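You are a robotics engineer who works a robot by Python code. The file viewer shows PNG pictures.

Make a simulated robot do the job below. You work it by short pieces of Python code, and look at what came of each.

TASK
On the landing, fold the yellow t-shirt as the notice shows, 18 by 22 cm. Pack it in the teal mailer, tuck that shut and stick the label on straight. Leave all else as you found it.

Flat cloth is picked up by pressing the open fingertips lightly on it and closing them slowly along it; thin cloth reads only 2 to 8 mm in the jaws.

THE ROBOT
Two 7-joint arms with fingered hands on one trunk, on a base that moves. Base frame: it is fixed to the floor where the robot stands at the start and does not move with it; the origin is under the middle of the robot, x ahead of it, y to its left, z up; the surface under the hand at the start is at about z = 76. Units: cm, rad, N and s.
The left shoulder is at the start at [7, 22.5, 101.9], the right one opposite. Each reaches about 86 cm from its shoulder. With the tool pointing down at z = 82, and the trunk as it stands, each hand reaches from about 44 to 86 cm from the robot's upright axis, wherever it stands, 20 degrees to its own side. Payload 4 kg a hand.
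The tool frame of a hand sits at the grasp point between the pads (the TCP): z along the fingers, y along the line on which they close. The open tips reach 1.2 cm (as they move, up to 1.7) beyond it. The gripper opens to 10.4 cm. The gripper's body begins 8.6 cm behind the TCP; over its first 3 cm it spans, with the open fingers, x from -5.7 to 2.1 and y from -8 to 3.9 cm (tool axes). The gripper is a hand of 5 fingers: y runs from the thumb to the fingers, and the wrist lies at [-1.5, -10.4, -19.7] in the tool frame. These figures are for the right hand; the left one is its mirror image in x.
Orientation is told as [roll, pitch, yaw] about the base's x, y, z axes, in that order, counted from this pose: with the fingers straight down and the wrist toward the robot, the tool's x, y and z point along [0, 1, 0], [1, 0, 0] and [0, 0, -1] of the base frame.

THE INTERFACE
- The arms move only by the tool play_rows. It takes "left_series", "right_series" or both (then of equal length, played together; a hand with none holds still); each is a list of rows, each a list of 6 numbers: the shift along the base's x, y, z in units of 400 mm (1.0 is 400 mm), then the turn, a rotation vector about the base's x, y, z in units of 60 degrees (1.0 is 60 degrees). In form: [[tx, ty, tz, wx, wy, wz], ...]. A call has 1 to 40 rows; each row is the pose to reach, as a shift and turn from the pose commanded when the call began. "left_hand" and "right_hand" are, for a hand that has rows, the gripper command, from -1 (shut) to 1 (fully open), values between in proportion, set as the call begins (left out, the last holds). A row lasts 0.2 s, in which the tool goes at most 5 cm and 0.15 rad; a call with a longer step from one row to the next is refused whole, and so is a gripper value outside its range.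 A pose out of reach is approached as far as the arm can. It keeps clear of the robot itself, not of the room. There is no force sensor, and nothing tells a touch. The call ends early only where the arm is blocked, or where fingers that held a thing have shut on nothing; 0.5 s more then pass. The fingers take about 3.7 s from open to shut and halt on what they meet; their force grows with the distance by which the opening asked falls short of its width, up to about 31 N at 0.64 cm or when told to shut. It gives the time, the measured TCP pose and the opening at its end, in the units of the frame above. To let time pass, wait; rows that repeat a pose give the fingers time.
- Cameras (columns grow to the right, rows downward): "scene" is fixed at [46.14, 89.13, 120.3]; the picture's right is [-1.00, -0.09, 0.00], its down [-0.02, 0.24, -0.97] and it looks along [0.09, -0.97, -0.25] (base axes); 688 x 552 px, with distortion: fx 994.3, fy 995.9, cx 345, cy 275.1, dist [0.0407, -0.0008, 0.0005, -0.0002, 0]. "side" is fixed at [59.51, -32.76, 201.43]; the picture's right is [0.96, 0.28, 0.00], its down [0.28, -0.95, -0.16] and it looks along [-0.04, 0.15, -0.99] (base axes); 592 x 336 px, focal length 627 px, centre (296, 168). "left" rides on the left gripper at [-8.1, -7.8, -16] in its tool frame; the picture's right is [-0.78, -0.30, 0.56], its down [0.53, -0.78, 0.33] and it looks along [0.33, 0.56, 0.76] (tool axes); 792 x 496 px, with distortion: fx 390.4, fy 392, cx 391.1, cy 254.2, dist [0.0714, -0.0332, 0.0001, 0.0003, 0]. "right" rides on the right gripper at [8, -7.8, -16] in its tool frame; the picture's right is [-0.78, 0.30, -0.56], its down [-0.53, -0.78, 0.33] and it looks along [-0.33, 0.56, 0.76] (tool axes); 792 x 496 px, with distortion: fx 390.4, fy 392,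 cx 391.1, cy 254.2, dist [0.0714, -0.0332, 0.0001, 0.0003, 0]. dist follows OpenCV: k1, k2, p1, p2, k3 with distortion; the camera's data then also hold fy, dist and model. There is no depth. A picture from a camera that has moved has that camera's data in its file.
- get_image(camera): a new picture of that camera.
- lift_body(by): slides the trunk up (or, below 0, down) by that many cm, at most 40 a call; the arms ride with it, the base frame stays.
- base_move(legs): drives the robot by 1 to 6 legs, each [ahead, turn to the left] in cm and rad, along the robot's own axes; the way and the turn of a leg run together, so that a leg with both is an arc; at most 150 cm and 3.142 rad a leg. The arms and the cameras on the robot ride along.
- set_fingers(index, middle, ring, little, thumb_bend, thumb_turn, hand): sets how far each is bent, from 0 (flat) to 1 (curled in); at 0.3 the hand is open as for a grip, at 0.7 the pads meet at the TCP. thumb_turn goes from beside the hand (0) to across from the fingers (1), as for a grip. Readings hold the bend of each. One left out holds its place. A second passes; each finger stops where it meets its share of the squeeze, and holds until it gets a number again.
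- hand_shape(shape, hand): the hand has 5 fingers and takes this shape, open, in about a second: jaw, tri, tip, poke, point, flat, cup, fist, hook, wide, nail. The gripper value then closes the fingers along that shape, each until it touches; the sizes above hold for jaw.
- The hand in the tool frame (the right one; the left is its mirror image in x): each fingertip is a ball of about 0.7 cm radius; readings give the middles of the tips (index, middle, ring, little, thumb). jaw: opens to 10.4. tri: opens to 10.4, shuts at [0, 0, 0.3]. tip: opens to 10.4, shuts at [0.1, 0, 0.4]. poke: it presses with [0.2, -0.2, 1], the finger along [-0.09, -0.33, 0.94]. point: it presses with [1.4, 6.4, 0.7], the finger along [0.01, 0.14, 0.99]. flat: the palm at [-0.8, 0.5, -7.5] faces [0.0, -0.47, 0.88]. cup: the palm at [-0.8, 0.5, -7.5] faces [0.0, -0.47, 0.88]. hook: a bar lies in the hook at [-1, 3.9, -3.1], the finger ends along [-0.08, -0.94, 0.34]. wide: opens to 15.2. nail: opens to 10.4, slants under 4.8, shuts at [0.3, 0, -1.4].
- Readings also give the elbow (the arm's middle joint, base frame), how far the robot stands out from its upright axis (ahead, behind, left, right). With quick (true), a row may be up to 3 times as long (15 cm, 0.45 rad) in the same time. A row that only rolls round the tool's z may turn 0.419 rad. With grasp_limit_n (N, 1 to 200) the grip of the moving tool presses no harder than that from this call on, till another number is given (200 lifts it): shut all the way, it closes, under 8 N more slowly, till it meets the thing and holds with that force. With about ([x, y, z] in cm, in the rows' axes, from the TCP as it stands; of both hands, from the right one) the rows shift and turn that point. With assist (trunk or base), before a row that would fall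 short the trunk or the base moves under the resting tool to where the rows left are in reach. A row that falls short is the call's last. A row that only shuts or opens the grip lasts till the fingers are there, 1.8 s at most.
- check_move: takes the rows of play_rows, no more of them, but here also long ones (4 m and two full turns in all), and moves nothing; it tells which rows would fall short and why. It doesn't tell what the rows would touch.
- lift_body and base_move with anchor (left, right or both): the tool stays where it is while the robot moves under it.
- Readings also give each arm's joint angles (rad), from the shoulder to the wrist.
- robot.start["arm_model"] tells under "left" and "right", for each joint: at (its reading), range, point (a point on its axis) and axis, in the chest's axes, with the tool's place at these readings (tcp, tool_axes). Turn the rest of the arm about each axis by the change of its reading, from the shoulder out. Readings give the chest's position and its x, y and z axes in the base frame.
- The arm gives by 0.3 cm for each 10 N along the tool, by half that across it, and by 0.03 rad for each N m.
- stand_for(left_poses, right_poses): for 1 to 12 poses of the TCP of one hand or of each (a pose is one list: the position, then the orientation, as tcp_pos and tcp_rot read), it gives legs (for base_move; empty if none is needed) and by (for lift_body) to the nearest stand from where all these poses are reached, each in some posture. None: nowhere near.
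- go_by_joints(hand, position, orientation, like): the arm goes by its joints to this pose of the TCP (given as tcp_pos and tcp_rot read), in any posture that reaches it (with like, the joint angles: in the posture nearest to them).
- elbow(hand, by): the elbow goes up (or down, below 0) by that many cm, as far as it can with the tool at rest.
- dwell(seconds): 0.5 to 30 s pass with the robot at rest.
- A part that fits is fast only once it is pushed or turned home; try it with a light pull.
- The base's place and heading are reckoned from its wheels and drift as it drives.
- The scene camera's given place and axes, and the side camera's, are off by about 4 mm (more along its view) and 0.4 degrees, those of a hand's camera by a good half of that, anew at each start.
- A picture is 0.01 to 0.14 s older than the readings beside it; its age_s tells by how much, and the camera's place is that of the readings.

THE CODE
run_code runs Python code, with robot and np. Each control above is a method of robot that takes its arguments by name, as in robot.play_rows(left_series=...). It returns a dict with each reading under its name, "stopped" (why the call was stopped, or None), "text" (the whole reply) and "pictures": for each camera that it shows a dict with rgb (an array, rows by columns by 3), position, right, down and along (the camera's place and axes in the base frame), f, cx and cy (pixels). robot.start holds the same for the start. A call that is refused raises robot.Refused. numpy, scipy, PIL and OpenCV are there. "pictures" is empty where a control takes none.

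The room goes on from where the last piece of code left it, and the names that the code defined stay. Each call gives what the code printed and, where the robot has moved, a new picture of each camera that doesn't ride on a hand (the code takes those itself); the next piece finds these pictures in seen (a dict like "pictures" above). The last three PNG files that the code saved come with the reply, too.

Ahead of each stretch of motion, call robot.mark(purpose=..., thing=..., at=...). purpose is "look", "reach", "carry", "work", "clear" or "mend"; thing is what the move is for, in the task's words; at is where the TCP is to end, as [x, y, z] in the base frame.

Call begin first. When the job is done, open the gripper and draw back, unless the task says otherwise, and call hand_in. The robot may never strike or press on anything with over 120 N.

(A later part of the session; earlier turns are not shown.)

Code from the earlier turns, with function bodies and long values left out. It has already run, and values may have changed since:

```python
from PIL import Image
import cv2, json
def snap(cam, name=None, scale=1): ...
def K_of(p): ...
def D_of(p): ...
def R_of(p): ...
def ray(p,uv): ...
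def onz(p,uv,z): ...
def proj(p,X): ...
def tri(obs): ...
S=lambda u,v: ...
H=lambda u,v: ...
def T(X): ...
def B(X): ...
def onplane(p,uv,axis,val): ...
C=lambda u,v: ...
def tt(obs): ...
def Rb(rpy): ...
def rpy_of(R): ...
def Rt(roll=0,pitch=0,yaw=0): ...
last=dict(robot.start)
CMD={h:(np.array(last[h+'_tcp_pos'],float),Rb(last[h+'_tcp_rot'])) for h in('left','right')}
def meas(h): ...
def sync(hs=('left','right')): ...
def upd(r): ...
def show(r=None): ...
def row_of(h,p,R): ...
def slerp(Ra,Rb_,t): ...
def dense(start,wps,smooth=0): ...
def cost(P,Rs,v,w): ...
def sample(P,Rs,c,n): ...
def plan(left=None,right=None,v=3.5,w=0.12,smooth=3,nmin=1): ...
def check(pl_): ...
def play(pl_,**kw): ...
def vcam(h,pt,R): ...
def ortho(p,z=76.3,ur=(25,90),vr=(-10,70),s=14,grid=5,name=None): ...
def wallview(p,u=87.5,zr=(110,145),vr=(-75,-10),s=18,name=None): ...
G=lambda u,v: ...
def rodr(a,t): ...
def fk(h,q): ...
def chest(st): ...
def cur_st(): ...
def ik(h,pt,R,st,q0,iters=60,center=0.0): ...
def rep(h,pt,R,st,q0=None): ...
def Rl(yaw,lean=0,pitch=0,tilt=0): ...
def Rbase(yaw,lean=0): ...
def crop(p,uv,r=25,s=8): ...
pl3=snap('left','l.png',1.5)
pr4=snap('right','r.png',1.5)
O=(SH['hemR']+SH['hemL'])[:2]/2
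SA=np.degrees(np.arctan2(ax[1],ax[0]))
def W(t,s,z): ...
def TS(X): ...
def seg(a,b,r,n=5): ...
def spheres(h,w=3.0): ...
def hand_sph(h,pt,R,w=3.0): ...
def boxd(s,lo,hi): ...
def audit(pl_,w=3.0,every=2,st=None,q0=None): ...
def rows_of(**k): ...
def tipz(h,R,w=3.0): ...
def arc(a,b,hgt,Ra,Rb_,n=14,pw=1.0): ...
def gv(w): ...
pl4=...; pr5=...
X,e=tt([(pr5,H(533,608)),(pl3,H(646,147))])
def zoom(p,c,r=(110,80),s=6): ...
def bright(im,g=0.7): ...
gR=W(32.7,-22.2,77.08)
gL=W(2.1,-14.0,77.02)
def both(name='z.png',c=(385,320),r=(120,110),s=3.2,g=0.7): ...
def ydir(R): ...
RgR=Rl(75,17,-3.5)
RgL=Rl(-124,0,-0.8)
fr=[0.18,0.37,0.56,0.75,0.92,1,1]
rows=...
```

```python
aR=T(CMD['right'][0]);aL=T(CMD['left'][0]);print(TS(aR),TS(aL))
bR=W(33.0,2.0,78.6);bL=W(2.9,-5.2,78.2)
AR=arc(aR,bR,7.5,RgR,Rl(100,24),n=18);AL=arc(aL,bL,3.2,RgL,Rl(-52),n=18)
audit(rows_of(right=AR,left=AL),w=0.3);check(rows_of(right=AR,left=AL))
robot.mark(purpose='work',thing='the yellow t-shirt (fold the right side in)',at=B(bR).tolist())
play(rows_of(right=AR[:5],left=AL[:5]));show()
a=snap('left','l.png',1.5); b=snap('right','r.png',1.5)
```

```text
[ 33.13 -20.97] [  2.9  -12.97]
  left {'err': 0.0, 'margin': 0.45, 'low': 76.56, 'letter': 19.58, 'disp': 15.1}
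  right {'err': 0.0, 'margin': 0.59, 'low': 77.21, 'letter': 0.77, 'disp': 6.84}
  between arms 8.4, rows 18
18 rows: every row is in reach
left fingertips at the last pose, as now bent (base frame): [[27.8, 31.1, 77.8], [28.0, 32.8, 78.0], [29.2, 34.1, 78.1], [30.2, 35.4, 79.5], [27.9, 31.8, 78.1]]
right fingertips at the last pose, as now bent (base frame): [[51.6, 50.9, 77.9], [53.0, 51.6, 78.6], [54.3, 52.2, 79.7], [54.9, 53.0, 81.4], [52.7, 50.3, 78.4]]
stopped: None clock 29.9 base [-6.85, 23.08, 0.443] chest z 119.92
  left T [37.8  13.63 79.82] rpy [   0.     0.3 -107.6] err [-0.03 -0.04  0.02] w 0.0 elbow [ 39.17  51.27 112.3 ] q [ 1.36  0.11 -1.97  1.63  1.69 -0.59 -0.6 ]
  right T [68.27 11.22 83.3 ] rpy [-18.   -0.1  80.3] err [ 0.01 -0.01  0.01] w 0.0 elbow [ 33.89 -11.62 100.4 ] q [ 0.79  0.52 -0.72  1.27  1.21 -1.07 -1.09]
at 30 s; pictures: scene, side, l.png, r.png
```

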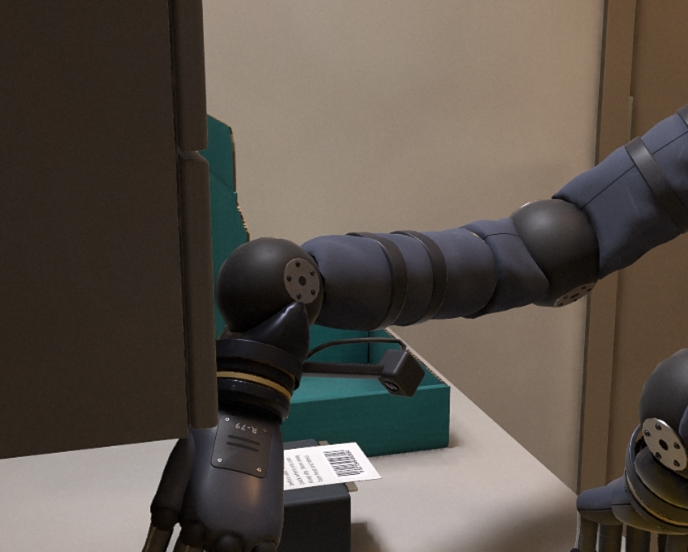

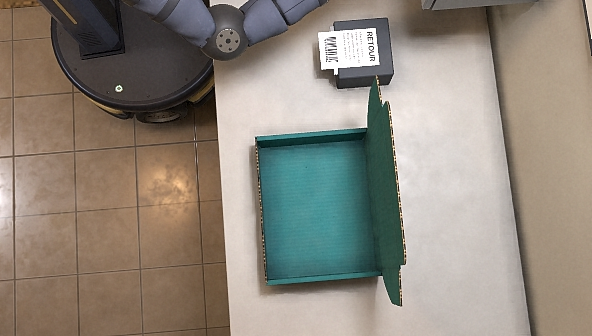

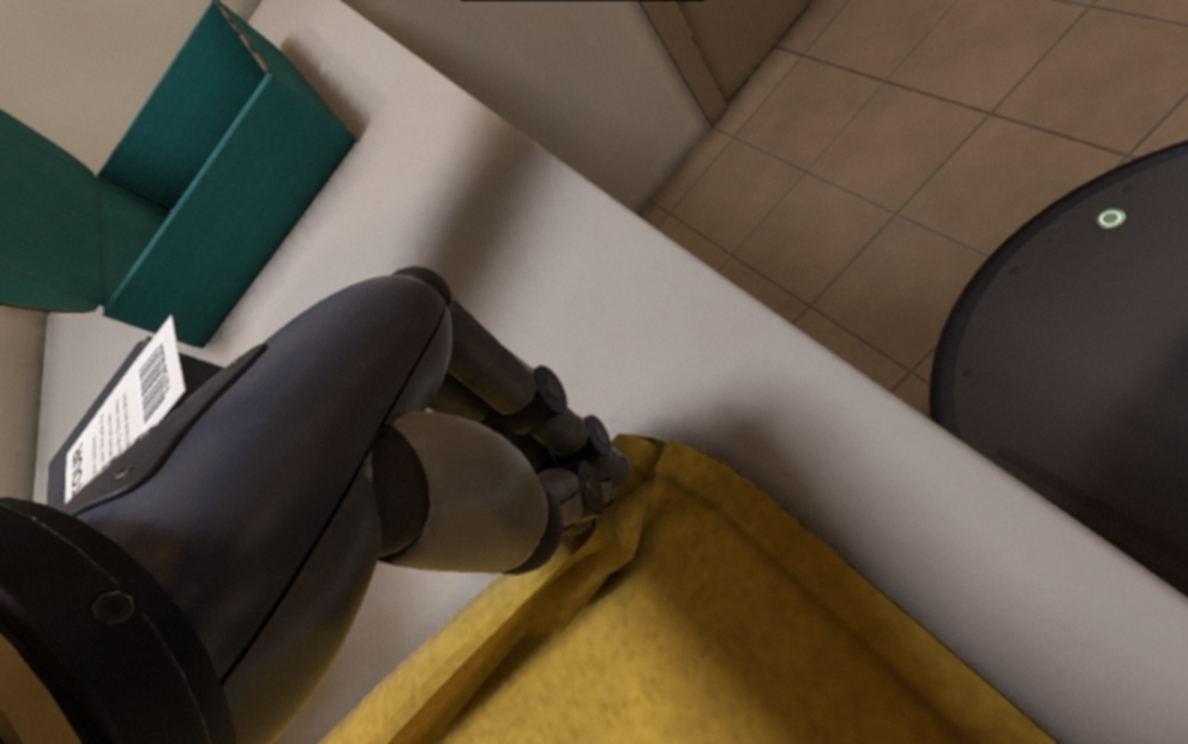

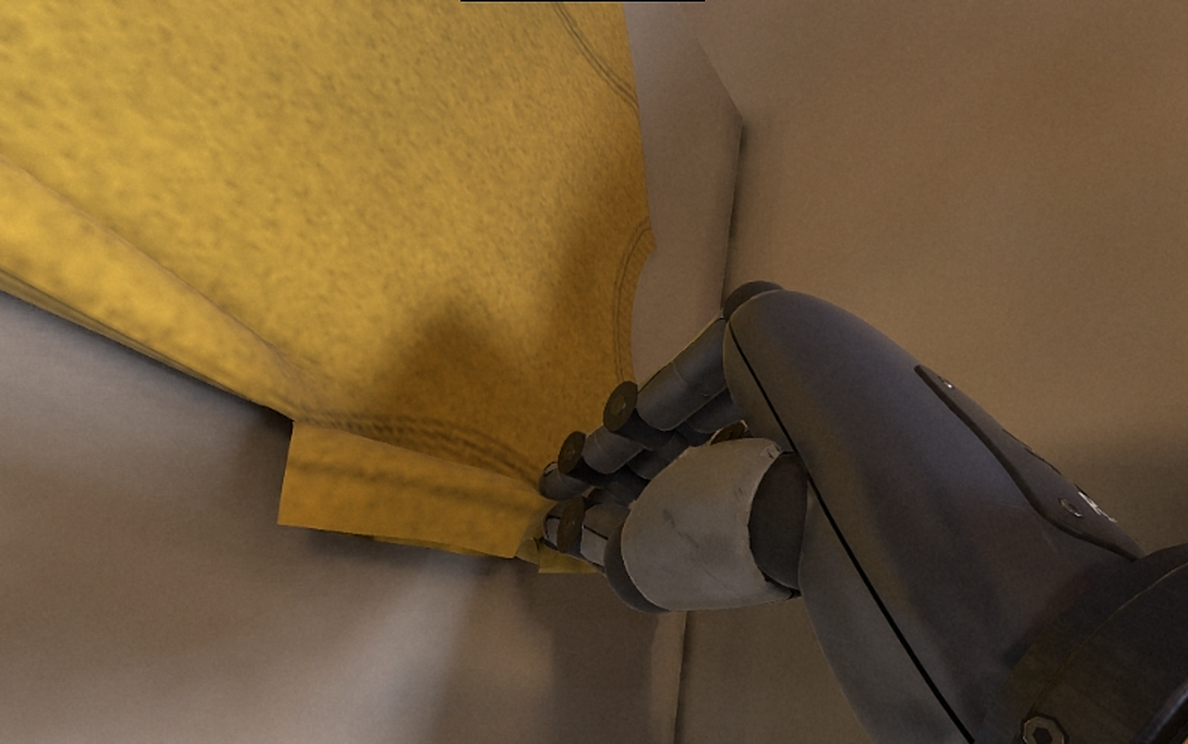

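```python
play(rows_of(right=AR[5:17],left=AL[5:17]));show()
a=snap('left','l.png',1.5); b=snap('right','r.png',1.5)
def orthoS(p,z=76.4,tr=(-6,50),sr=(-30,30),s=14,lines=(-9,9),tl=(0,22.3,44.6)):
    ts=np.arange(tr[1],tr[0],-1/s);ss=np.arange(sr[1],sr[0],-1/s)
    Tt,Ss=np.meshgrid(ts,ss,indexing='ij');a_=np.radians(SA)
    X=np.c_[O[0]+Tt.ravel()*np.cos(a_)-Ss.ravel()*np.sin(a_),O[1]+Tt.ravel()*np.sin(a_)+Ss.ravel()*np.cos(a_),np.full(Tt.size,z)]
    uv=proj(p,B(X)).reshape(*Tt.shape,2).astype(np.float32)
    im=bright(cv2.remap(p['rgb'],uv[...,0],uv[...,1],cv2.INTER_CUBIC),0.8);ov=im.copy()
    for t in np.arange(np.ceil(tr[0]/5)*5,tr[1],5):
        y=int(round((tr[1]-t)*s));cv2.line(ov,(0,y),(im.shape[1],y),(255,255,255),1)
        for m in(im,ov):cv2.putText(m,'%g'%t,(2,y-2),0,0.45,(255,0,0),1)
    for v in np.arange(np.ceil(sr[0]/5)*5,sr[1],5):
        x=int(round((sr[1]-v)*s));cv2.line(ov,(x,0),(x,im.shape[0]),(255,255,255),1)
        for m in(im,ov):cv2.putText(m,'%g'%v,(x+2,12),0,0.45,(255,0,0),1)
    for v in lines:
        x=int(round((sr[1]-v)*s));cv2.line(ov,(x,0),(x,im.shape[0]),(0,0,255),2)
    return cv2.addWeighted(im,0.75,ov,0.25,0)
def o2(a,b,name='o.png',**k): Image.fromarray(np.hstack([orthoS(a,**k),orthoS(b,**k)])).save(name)
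o2(a,b,sr=(-22,22),s=16)
```

```text
stopped: None clock 33.0 base [-6.85, 23.08, 0.443] chest z 119.95
  left T [37.4  19.38 78.76] rpy [  0.    0.  -54.2] err [-0.03 -0.03  0.04] w 0.0 elbow [ 33.68  59.27 104.3 ] q [ 1.06  0.38 -1.81  2.01  0.46 -0.96  0.91]
  right T [66.94 28.15 79.79] rpy [-23.4   3.6  98.5] err [-0.06 -0.03 -0.07] w 0.0 elbow [37.08 -0.52 99.8 ] q [ 0.87  0.18 -0.89  1.05  1.11 -1.   -1.29]
at 34 s; pictures: scene, side, l.png, r.png, o.png
```

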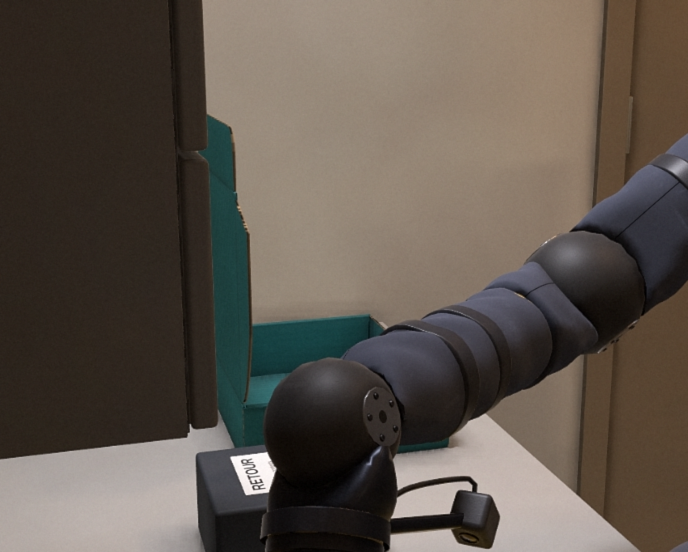

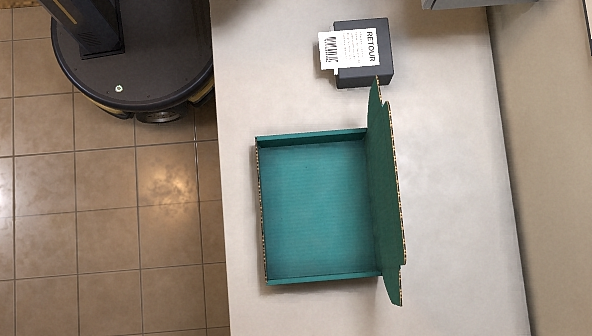

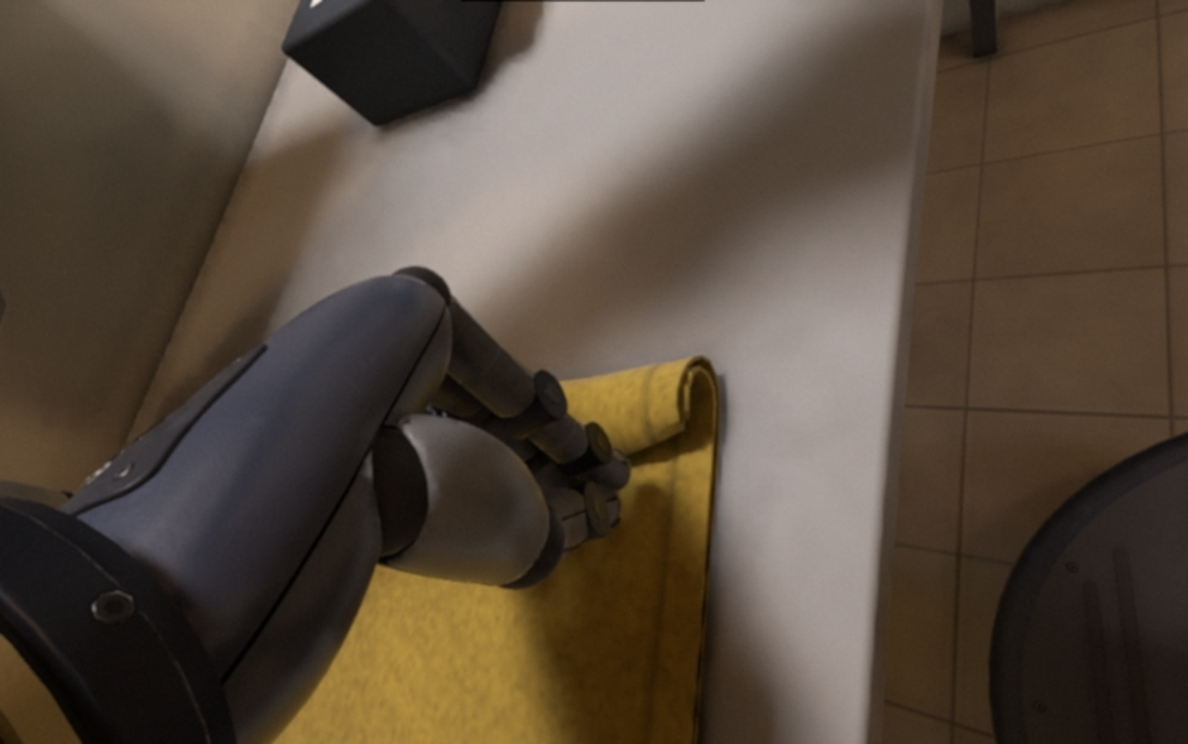

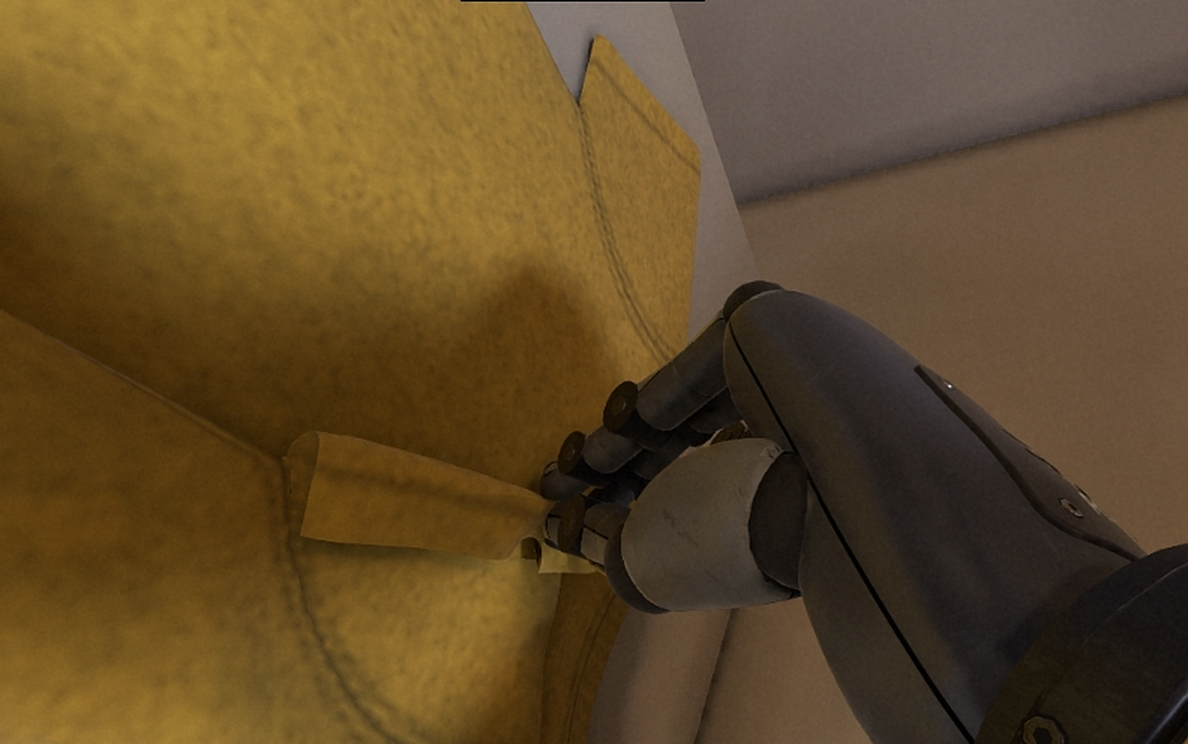

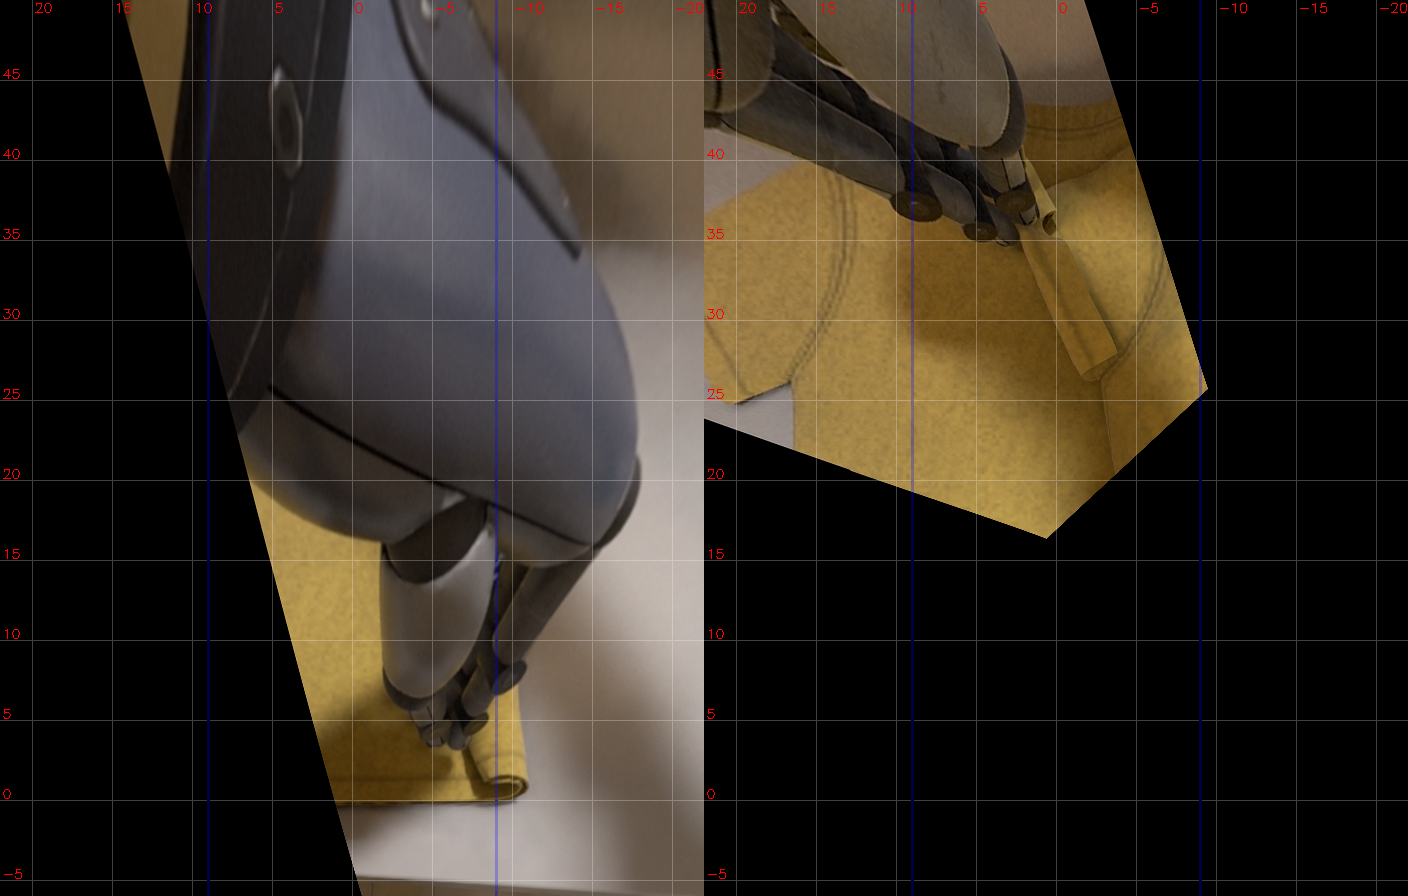

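```python
bR=W(32.8,2.8,78.8);bL=W(2.5,-2.8,78.2)
play(plan(right=[(bR,Rl(102,22))],left=[(bL,Rl(-56))],v=0.9));show()
a=snap('left','l.png',1.5); b=snap('right','r.png',1.5);o2(a,b,sr=(-22,22),s=16,z=76.9)
```

```text
stopped: None clock 35.1 base [-6.85, 23.08, 0.443] chest z 119.95
  left T [36.86 22.05 78.19] rpy [  0.   -0.1 -55.9] err [ 0.01  0.02 -0.01] w 0.0 elbow [ 32.53  61.85 104.7 ] q [ 1.06  0.46 -1.83  2.05  0.45 -0.91  0.87]
  right T [66.65 29.69 78.76] rpy [-21.6   4.6 100.8] err [-0.05 -0.   -0.04] w 0.0 elbow [ 37.55   1.55 100.4 ] q [ 0.9   0.12 -0.9   0.95  1.13 -1.02 -1.35]
at 35 s; pictures: scene, side, l.png, r.png, o.png
```

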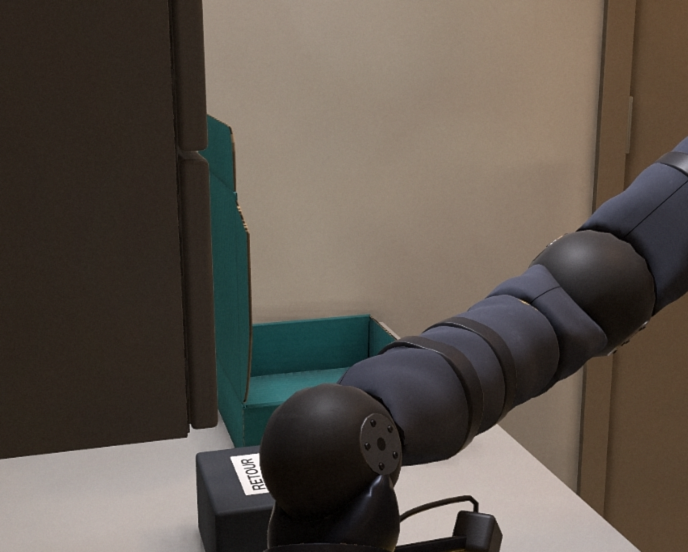

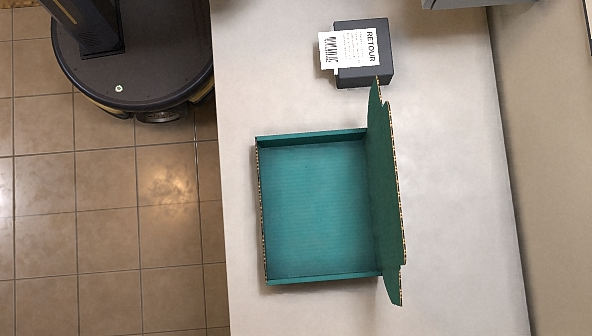

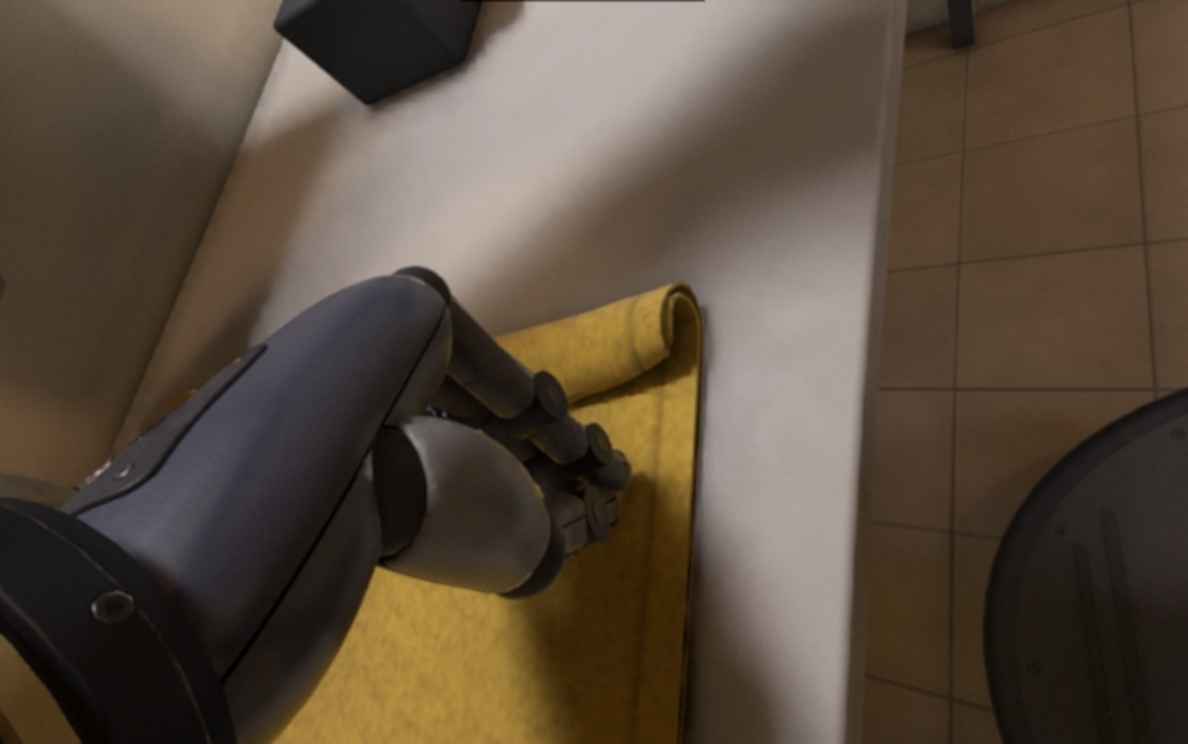

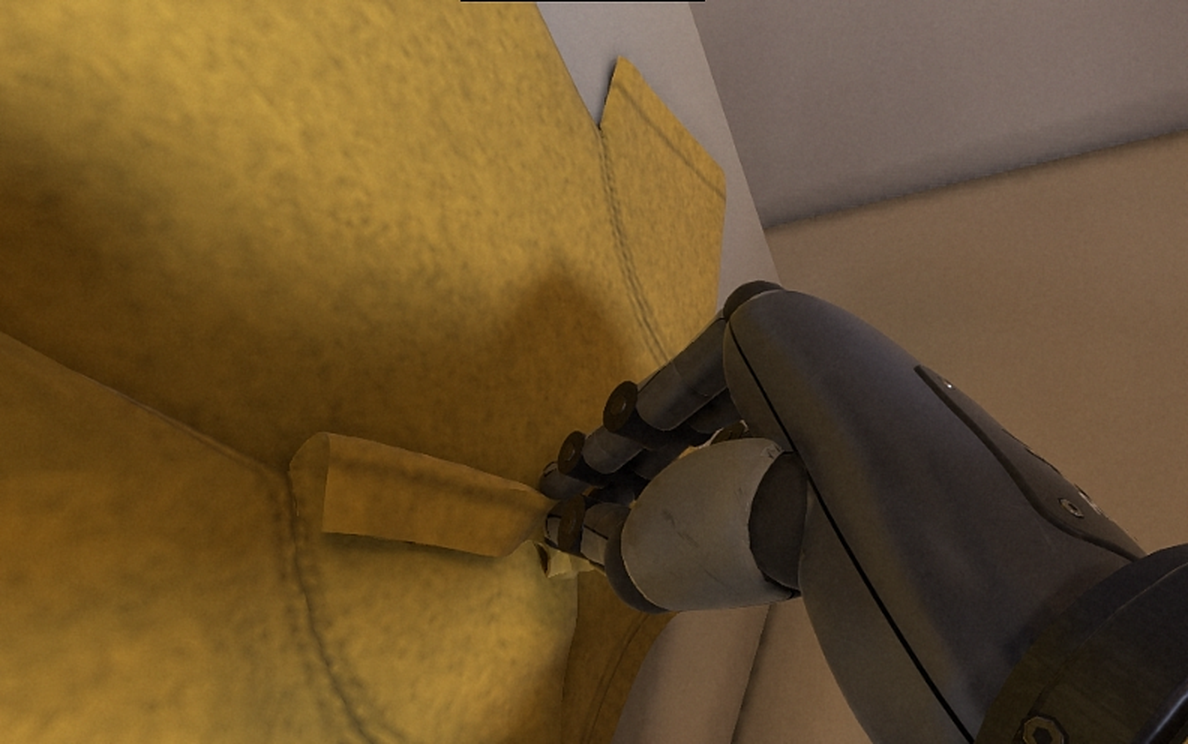

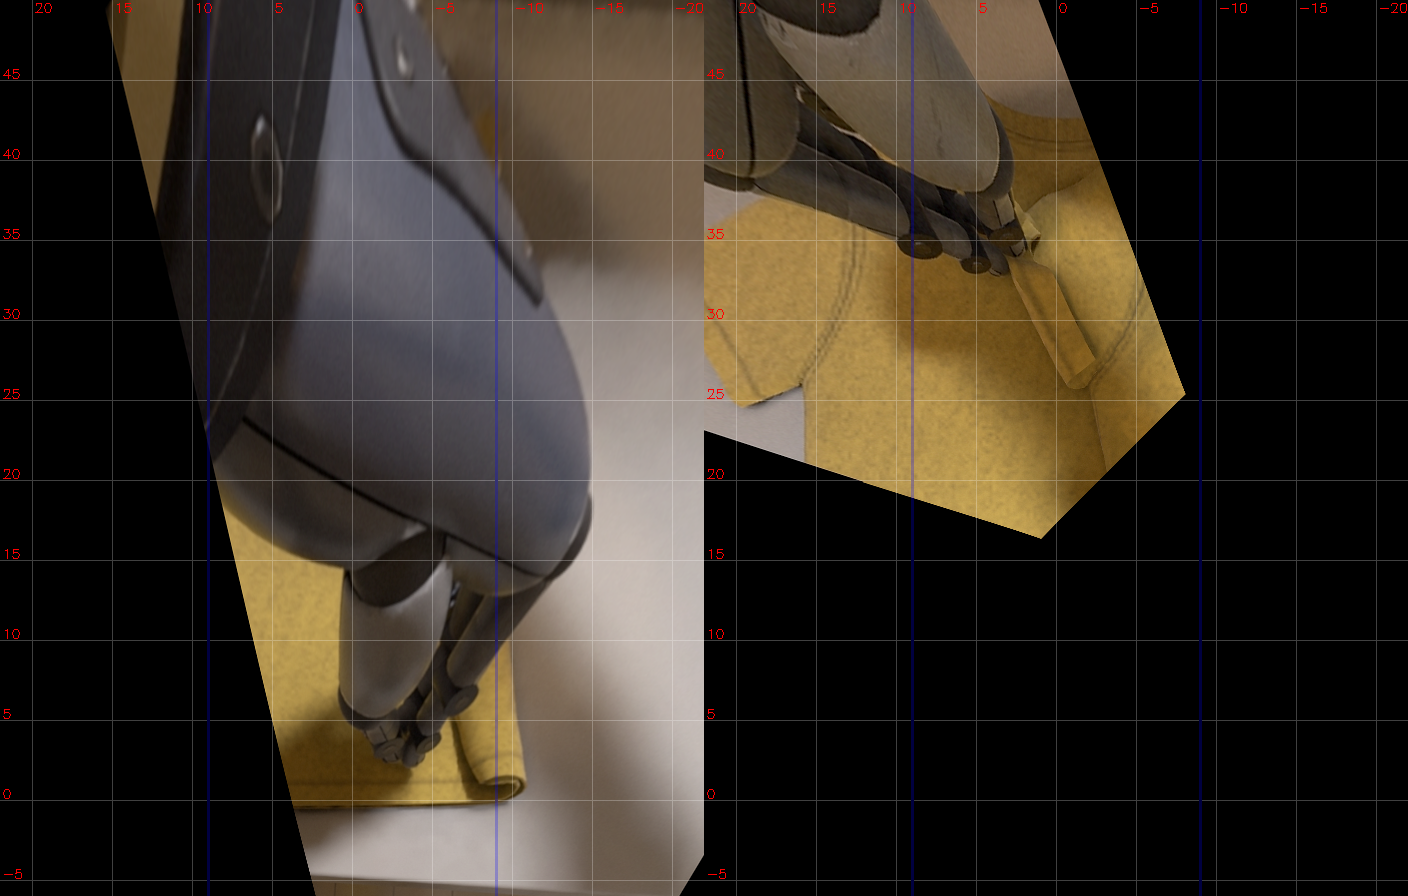

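```python
for h in('left','right'):print(last[h+'_fingertips'],last[h+'_bend'])
a5,b5=a,b
Image.fromarray(bright(zoom(a,(410,260),(90,70),7))).save('z.png')
Image.fromarray(bright(zoom(b,(300,340),(130,80),5),0.55)).save('z2.png')
print(T(a['position']),TS(T(a['position'])))
for z in(76.2,77,77.8): print(z,TS(onplane(a,[H(703,310),H(683,283),H(668,355),H(570,403),H(500,335),H(690,650)],2,z)).round(1).tolist())
```

```text
[[-0.7, 0.11, 0.36], [1.07, 0.18, 0.41], [2.73, 0.27, 0.18], [4.3, 0.56, -1.3], [0.21, -0.67, 0.3]] [0.7, 0.71, 0.71, 0.71, 0.69, 1.0]
[[0.63, 0.29, 0.33], [-0.98, 0.07, 0.4], [-2.79, -0.15, 0.0], [-4.36, 0.24, -1.18], [-0.03, -0.83, 0.3]] [0.7, 0.71, 0.72, 0.72, 0.71, 1.0]
[25.75 23.94 94.16] [-8.44 -0.12]
76.2 [[0.2, -9.9], [1.1, -11.2], [1.5, -8.3], [5.7, -6.6], [10.5, -10.2], [-0.3, 1.4]]
77 [[-0.2, -9.5], [0.7, -10.7], [1.0, -7.9], [5.1, -6.4], [9.6, -9.8], [-0.6, 1.3]]
77.8 [[-0.6, -9.1], [0.3, -10.2], [0.6, -7.6], [4.4, -6.1], [8.8, -9.3], [-1.0, 1.3]]
at 35 s; pictures: z.png, z2.png
```

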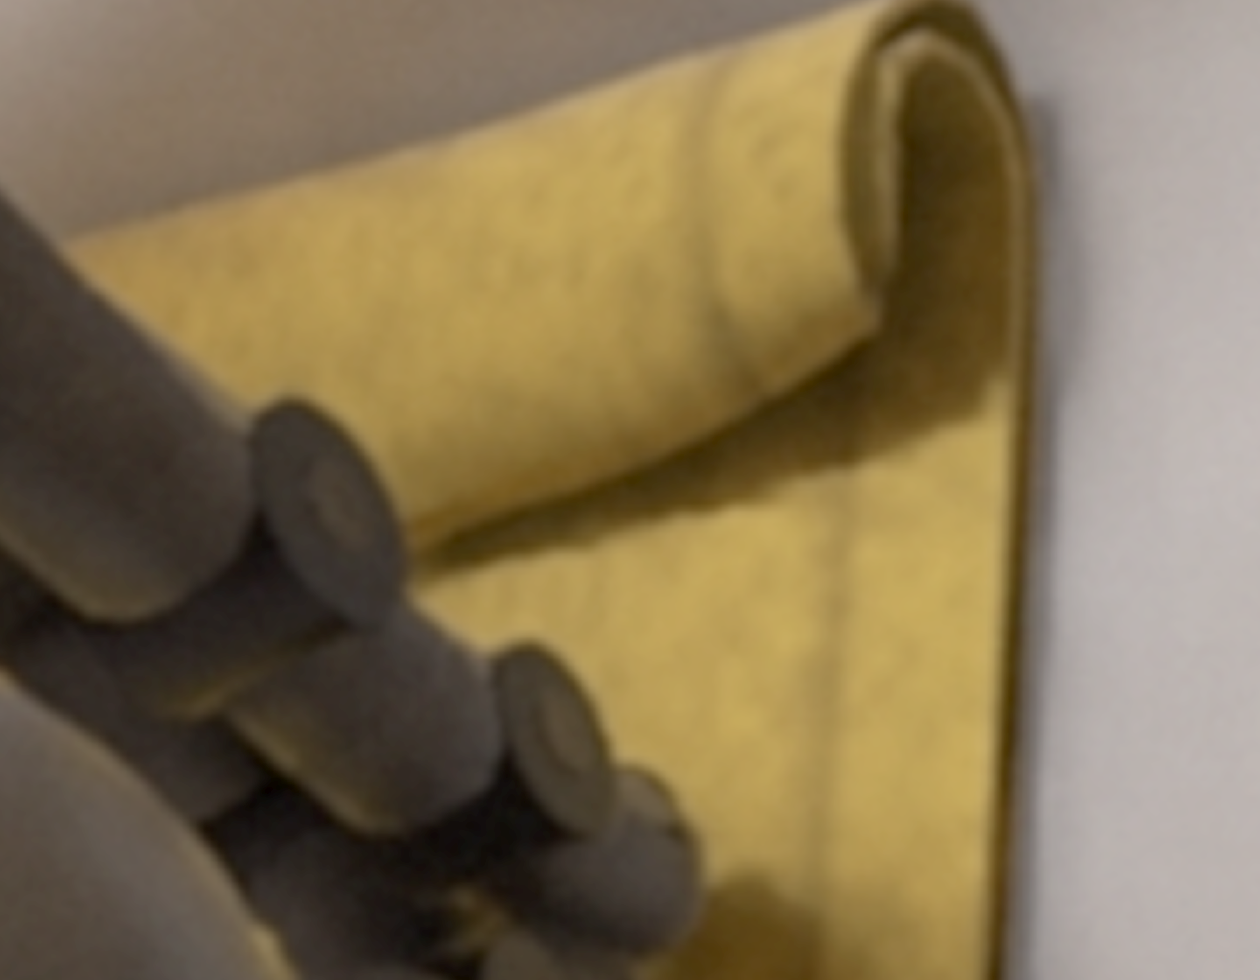

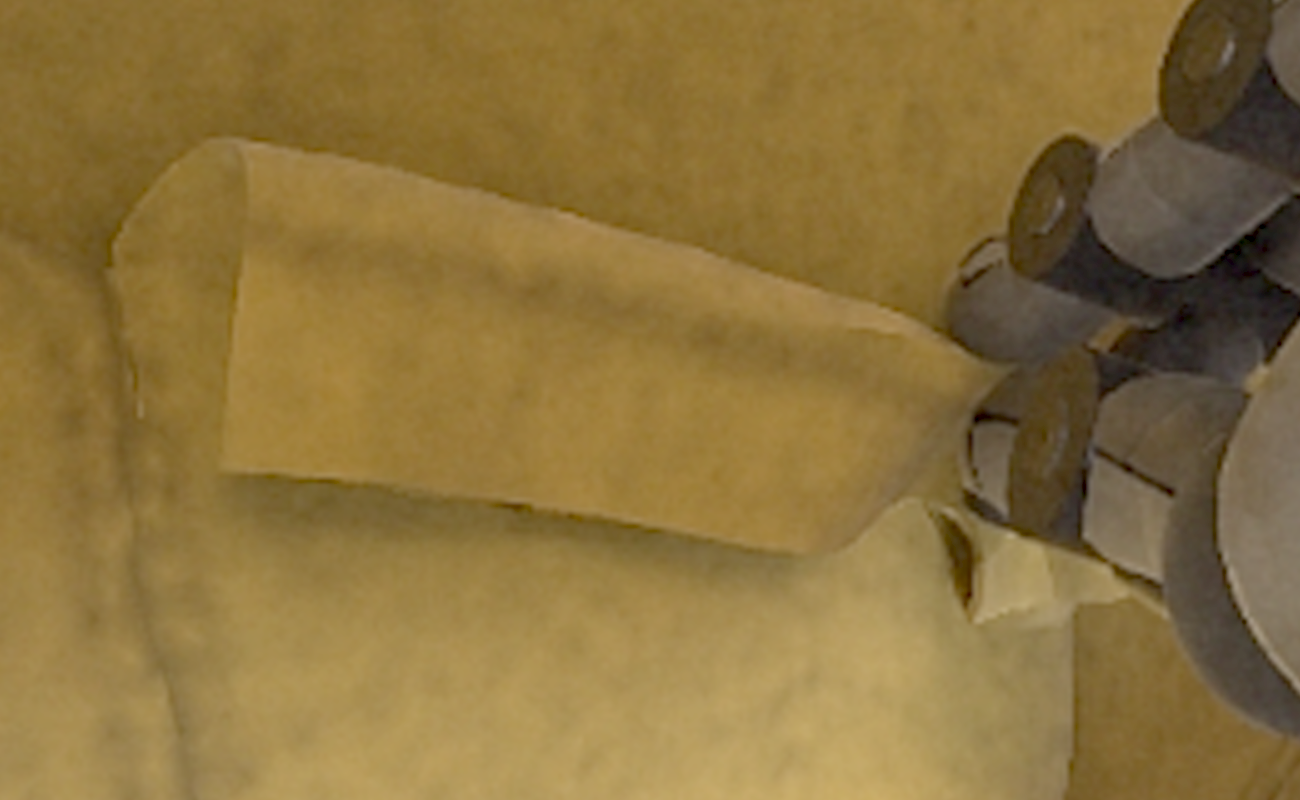

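```python
def rayS(p,uv):
    d=T(ray(p,uv));o=T(p['position']);a_=np.radians(SA);M=np.array([[np.cos(a_),np.sin(a_),0],[-np.sin(a_),np.cos(a_),0],[0,0,1]])
    return np.r_[TS(o),o[2]],d@M.T
zp=lambda x,y:(320+x/7,190+y/7)
outer=[zp(*q) for q in[(1038,600),(1038,300),(1035,170),(1010,70),(975,15),(935,-5),(885,12),(850,90),(842,170),(850,250),(875,318)]]
inner=[zp(*q) for q in[(1012,300),(1012,170),(990,100),(930,45),(890,70),(885,200),(880,290)]]
o,d=rayS(a5,outer);o,di=rayS(a5,inner)
for k in(0,0.5,1.0):
    t=0.1+k*np.r_[0,0,np.linspace(0,1,9)]
    X=o+d*((t-o[0])/d[:,0])[:,None];L=np.linalg.norm(np.diff(X,axis=0),axis=1)
    print(k,'corner material s',X[1,1]-L[1:].sum(),X[:,1:].round(1).tolist())
    t=0.1+k*np.linspace(0,1,7);X=o+di*((t-o[0])/di[:,0])[:,None];print('   inner',X[:,1:].round(1).tolist())
st=cur_st()
for yaw,pit in((-30,45),(-20,45),(-40,50),(-30,38)):
    R=Rl(yaw,0,pit);tp=tipz('left',R,3.0);pt=W(1.0,-9.2,77.3)-tp[4]
    print(yaw,pit,tp[[0,4]].round(1).tolist());rep('left',pt,R,st,last['left_joint angles'])
    pl_=plan(left=[(pt+[-3,0,1],R)]);check(pl_)
```

```text
0 corner material s -14.968865434505563 [[-6.1, 75.7], [-8.4, 76.2], [-9.4, 76.4], [-9.9, 77.0], [-10.1, 77.6], [-9.9, 78.3], [-9.4, 79.0], [-8.6, 79.4], [-8.0, 79.4], [-7.5, 79.1], [-7.2, 78.7]]
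   inner [[-8.2, 76.6], [-9.2, 76.8], [-9.6, 77.3], [-9.5, 78.3], [-9.0, 78.8], [-8.1, 78.7], [-7.4, 78.7]]
0.5 corner material s -14.680182757584298 [[-6.1, 75.7], [-8.4, 76.2], [-9.4, 76.4], [-10.0, 76.9], [-10.2, 77.4], [-10.1, 77.9], [-9.7, 78.5], [-8.9, 78.8], [-8.4, 78.7], [-7.9, 78.4], [-7.6, 77.8]]
   inner [[-8.2, 76.6], [-9.3, 76.6], [-9.7, 76.9], [-9.8, 77.8], [-9.4, 78.2], [-8.5, 78.0], [-7.9, 77.7]]
1.0 corner material s -14.563013054579159 [[-6.1, 75.7], [-8.4, 76.2], [-9.4, 76.4], [-10.1, 76.7], [-10.4, 77.2], [-10.3, 77.6], [-10.0, 78.1], [-9.3, 78.3], [-8.7, 78.1], [-8.3, 77.6], [-8.1, 76.9]]
   inner [[-8.2, 76.6], [-9.4, 76.5], [-9.9, 76.6], [-10.1, 77.4], [-9.7, 77.6], [-8.9, 77.2], [-8.3, 76.8]]
-30 45 [[1.3, -1.5, 1.3], [-1.2, 0.7, -1.8]]
  left [37.  14.9 79.1] err 0.00 margin 0.65 elbow [10. 56. 88.] wrist [19. 27. 86.] q [ 0.1   0.35 -1.36  1.86 -1.23 -0.77  1.47]
8 rows: every row is in reach
left fingertips at the last pose, as now bent (base frame): [[26.6, 25.3, 79.9], [27.0, 27.0, 80.0], [27.1, 28.6, 80.3], [26.5, 30.3, 81.4], [26.1, 26.3, 79.5]]
-20 45 [[1.5, -1.2, 1.3], [-1.3, 0.5, -1.8]]
  left [37.1 15.1 79.1] err 0.00 margin 0.66 elbow [ 9. 54. 88.] wrist [18. 24. 86.] q [ 0.05  0.26 -1.36  1.82 -1.3  -0.95  1.47]
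9 rows: every row is in reach
left fingertips at the last pose, as now bent (base frame): [[26.8, 25.5, 79.9], [26.8, 27.3, 80.0], [26.6, 28.9, 80.3], [25.8, 30.5, 81.4], [26.0, 26.4, 79.5]]
-40 50 [[0.9, -1.6, 1.5], [-0.9, 0.8, -1.9]]
  left [36.7 14.8 79.2] err 0.00 margin 0.68 elbow [11. 59. 89.] wrist [21. 30. 84.] q [ 0.12  0.42 -1.32  1.84 -1.44 -0.54  1.7 ]
8 rows: every row is in reach
left fingertips at the last pose, as now bent (base frame): [[26.3, 25.0, 80.0], [26.9, 26.7, 80.1], [27.3, 28.3, 80.4], [26.9, 30.1, 81.4], [26.0, 26.1, 79.6]]
-30 38 [[1.4, -1.5, 1.1], [-1.4, 0.8, -1.6]]
  left [37.2 14.7 78.9] err 0.00 margin 0.60 elbow [12. 56. 89.] wrist [20. 26. 88.] q [ 0.15  0.33 -1.37  1.92 -0.96 -0.83  1.26]
7 rows: every row is in reach
left fingertips at the last pose, as now bent (base frame): [[26.8, 25.2, 79.7], [27.2, 27.0, 79.7], [27.3, 28.6, 80.0], [26.9, 30.3, 81.3], [26.2, 26.2, 79.3]]
at 35 s; pictures: scene, side
```

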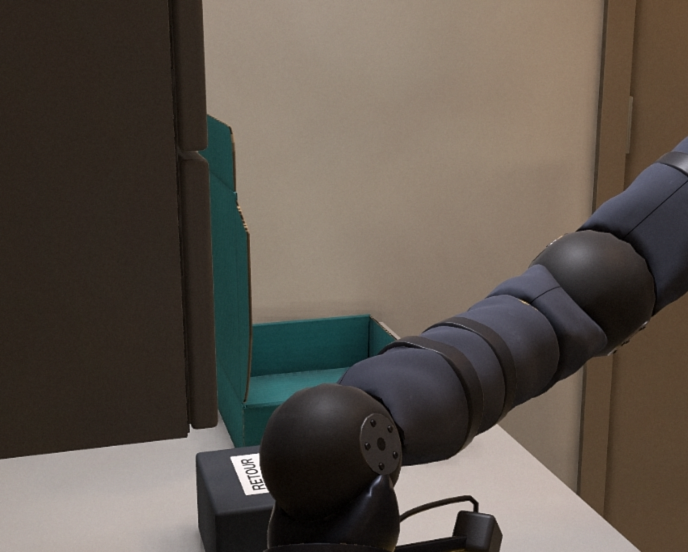

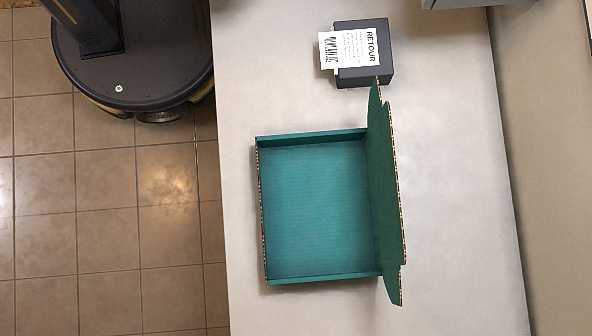

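```python
RB=Rl(-20,0,45);tp=tipz('left',RB,3.0)
pre=W(-2.6,-8.7,77.5)-tp[4]
pl_=plan(left=[(W(1.5,-3.5,80.5),Rl(-48,0,8)),(pre+[0,1,1.2],Rl(-26,0,36)),(pre,RB)],smooth=2)
audit(pl_);r=check(pl_)
robot.mark(purpose='mend',thing='the yellow t-shirt (hem corner that slipped)',at=B(pre).tolist())
play(pl_,left_hand=gv(3.0));show()
a6=snap('left','l.png',1.6)
Image.fromarray(bright(zoom(a6,(400,310),(110,90),5.5))).save('z.png')
```

```text
left {'err': 0.0, 'margin': 0.32, 'low': 76.77, 'letter': 28.37, 'disp': 24.23}
  between arms 10.3, rows 9
9 rows: every row is in reach
left fingertips at the last pose, as now bent (base frame): [[26.1, 25.6, 79.1], [26.1, 27.4, 79.2], [26.0, 29.0, 79.5], [25.1, 30.5, 80.6], [25.4, 26.4, 78.7]]
stopped: None clock 37.6 base [-6.85, 23.08, 0.443] chest z 119.82
  left T [33.42 15.28 79.26] rpy [ -0.1 -44.8 -19.9] err [-0.03 -0.04 -0.03] w 2.82 elbow [18.37 54.54 89.7 ] q [ 0.38  0.27 -1.83  1.86 -1.13 -1.38  1.61]
  right T [66.67 29.65 78.81] rpy [-21.6   4.6 101.3] err [-0.02 -0.05  0.01] w 0.0 elbow [ 37.64   1.51 100.3 ] q [ 0.9   0.12 -0.9   0.95  1.14 -1.03 -1.36]
at 38 s; pictures: scene, side, l.png, z.png
```

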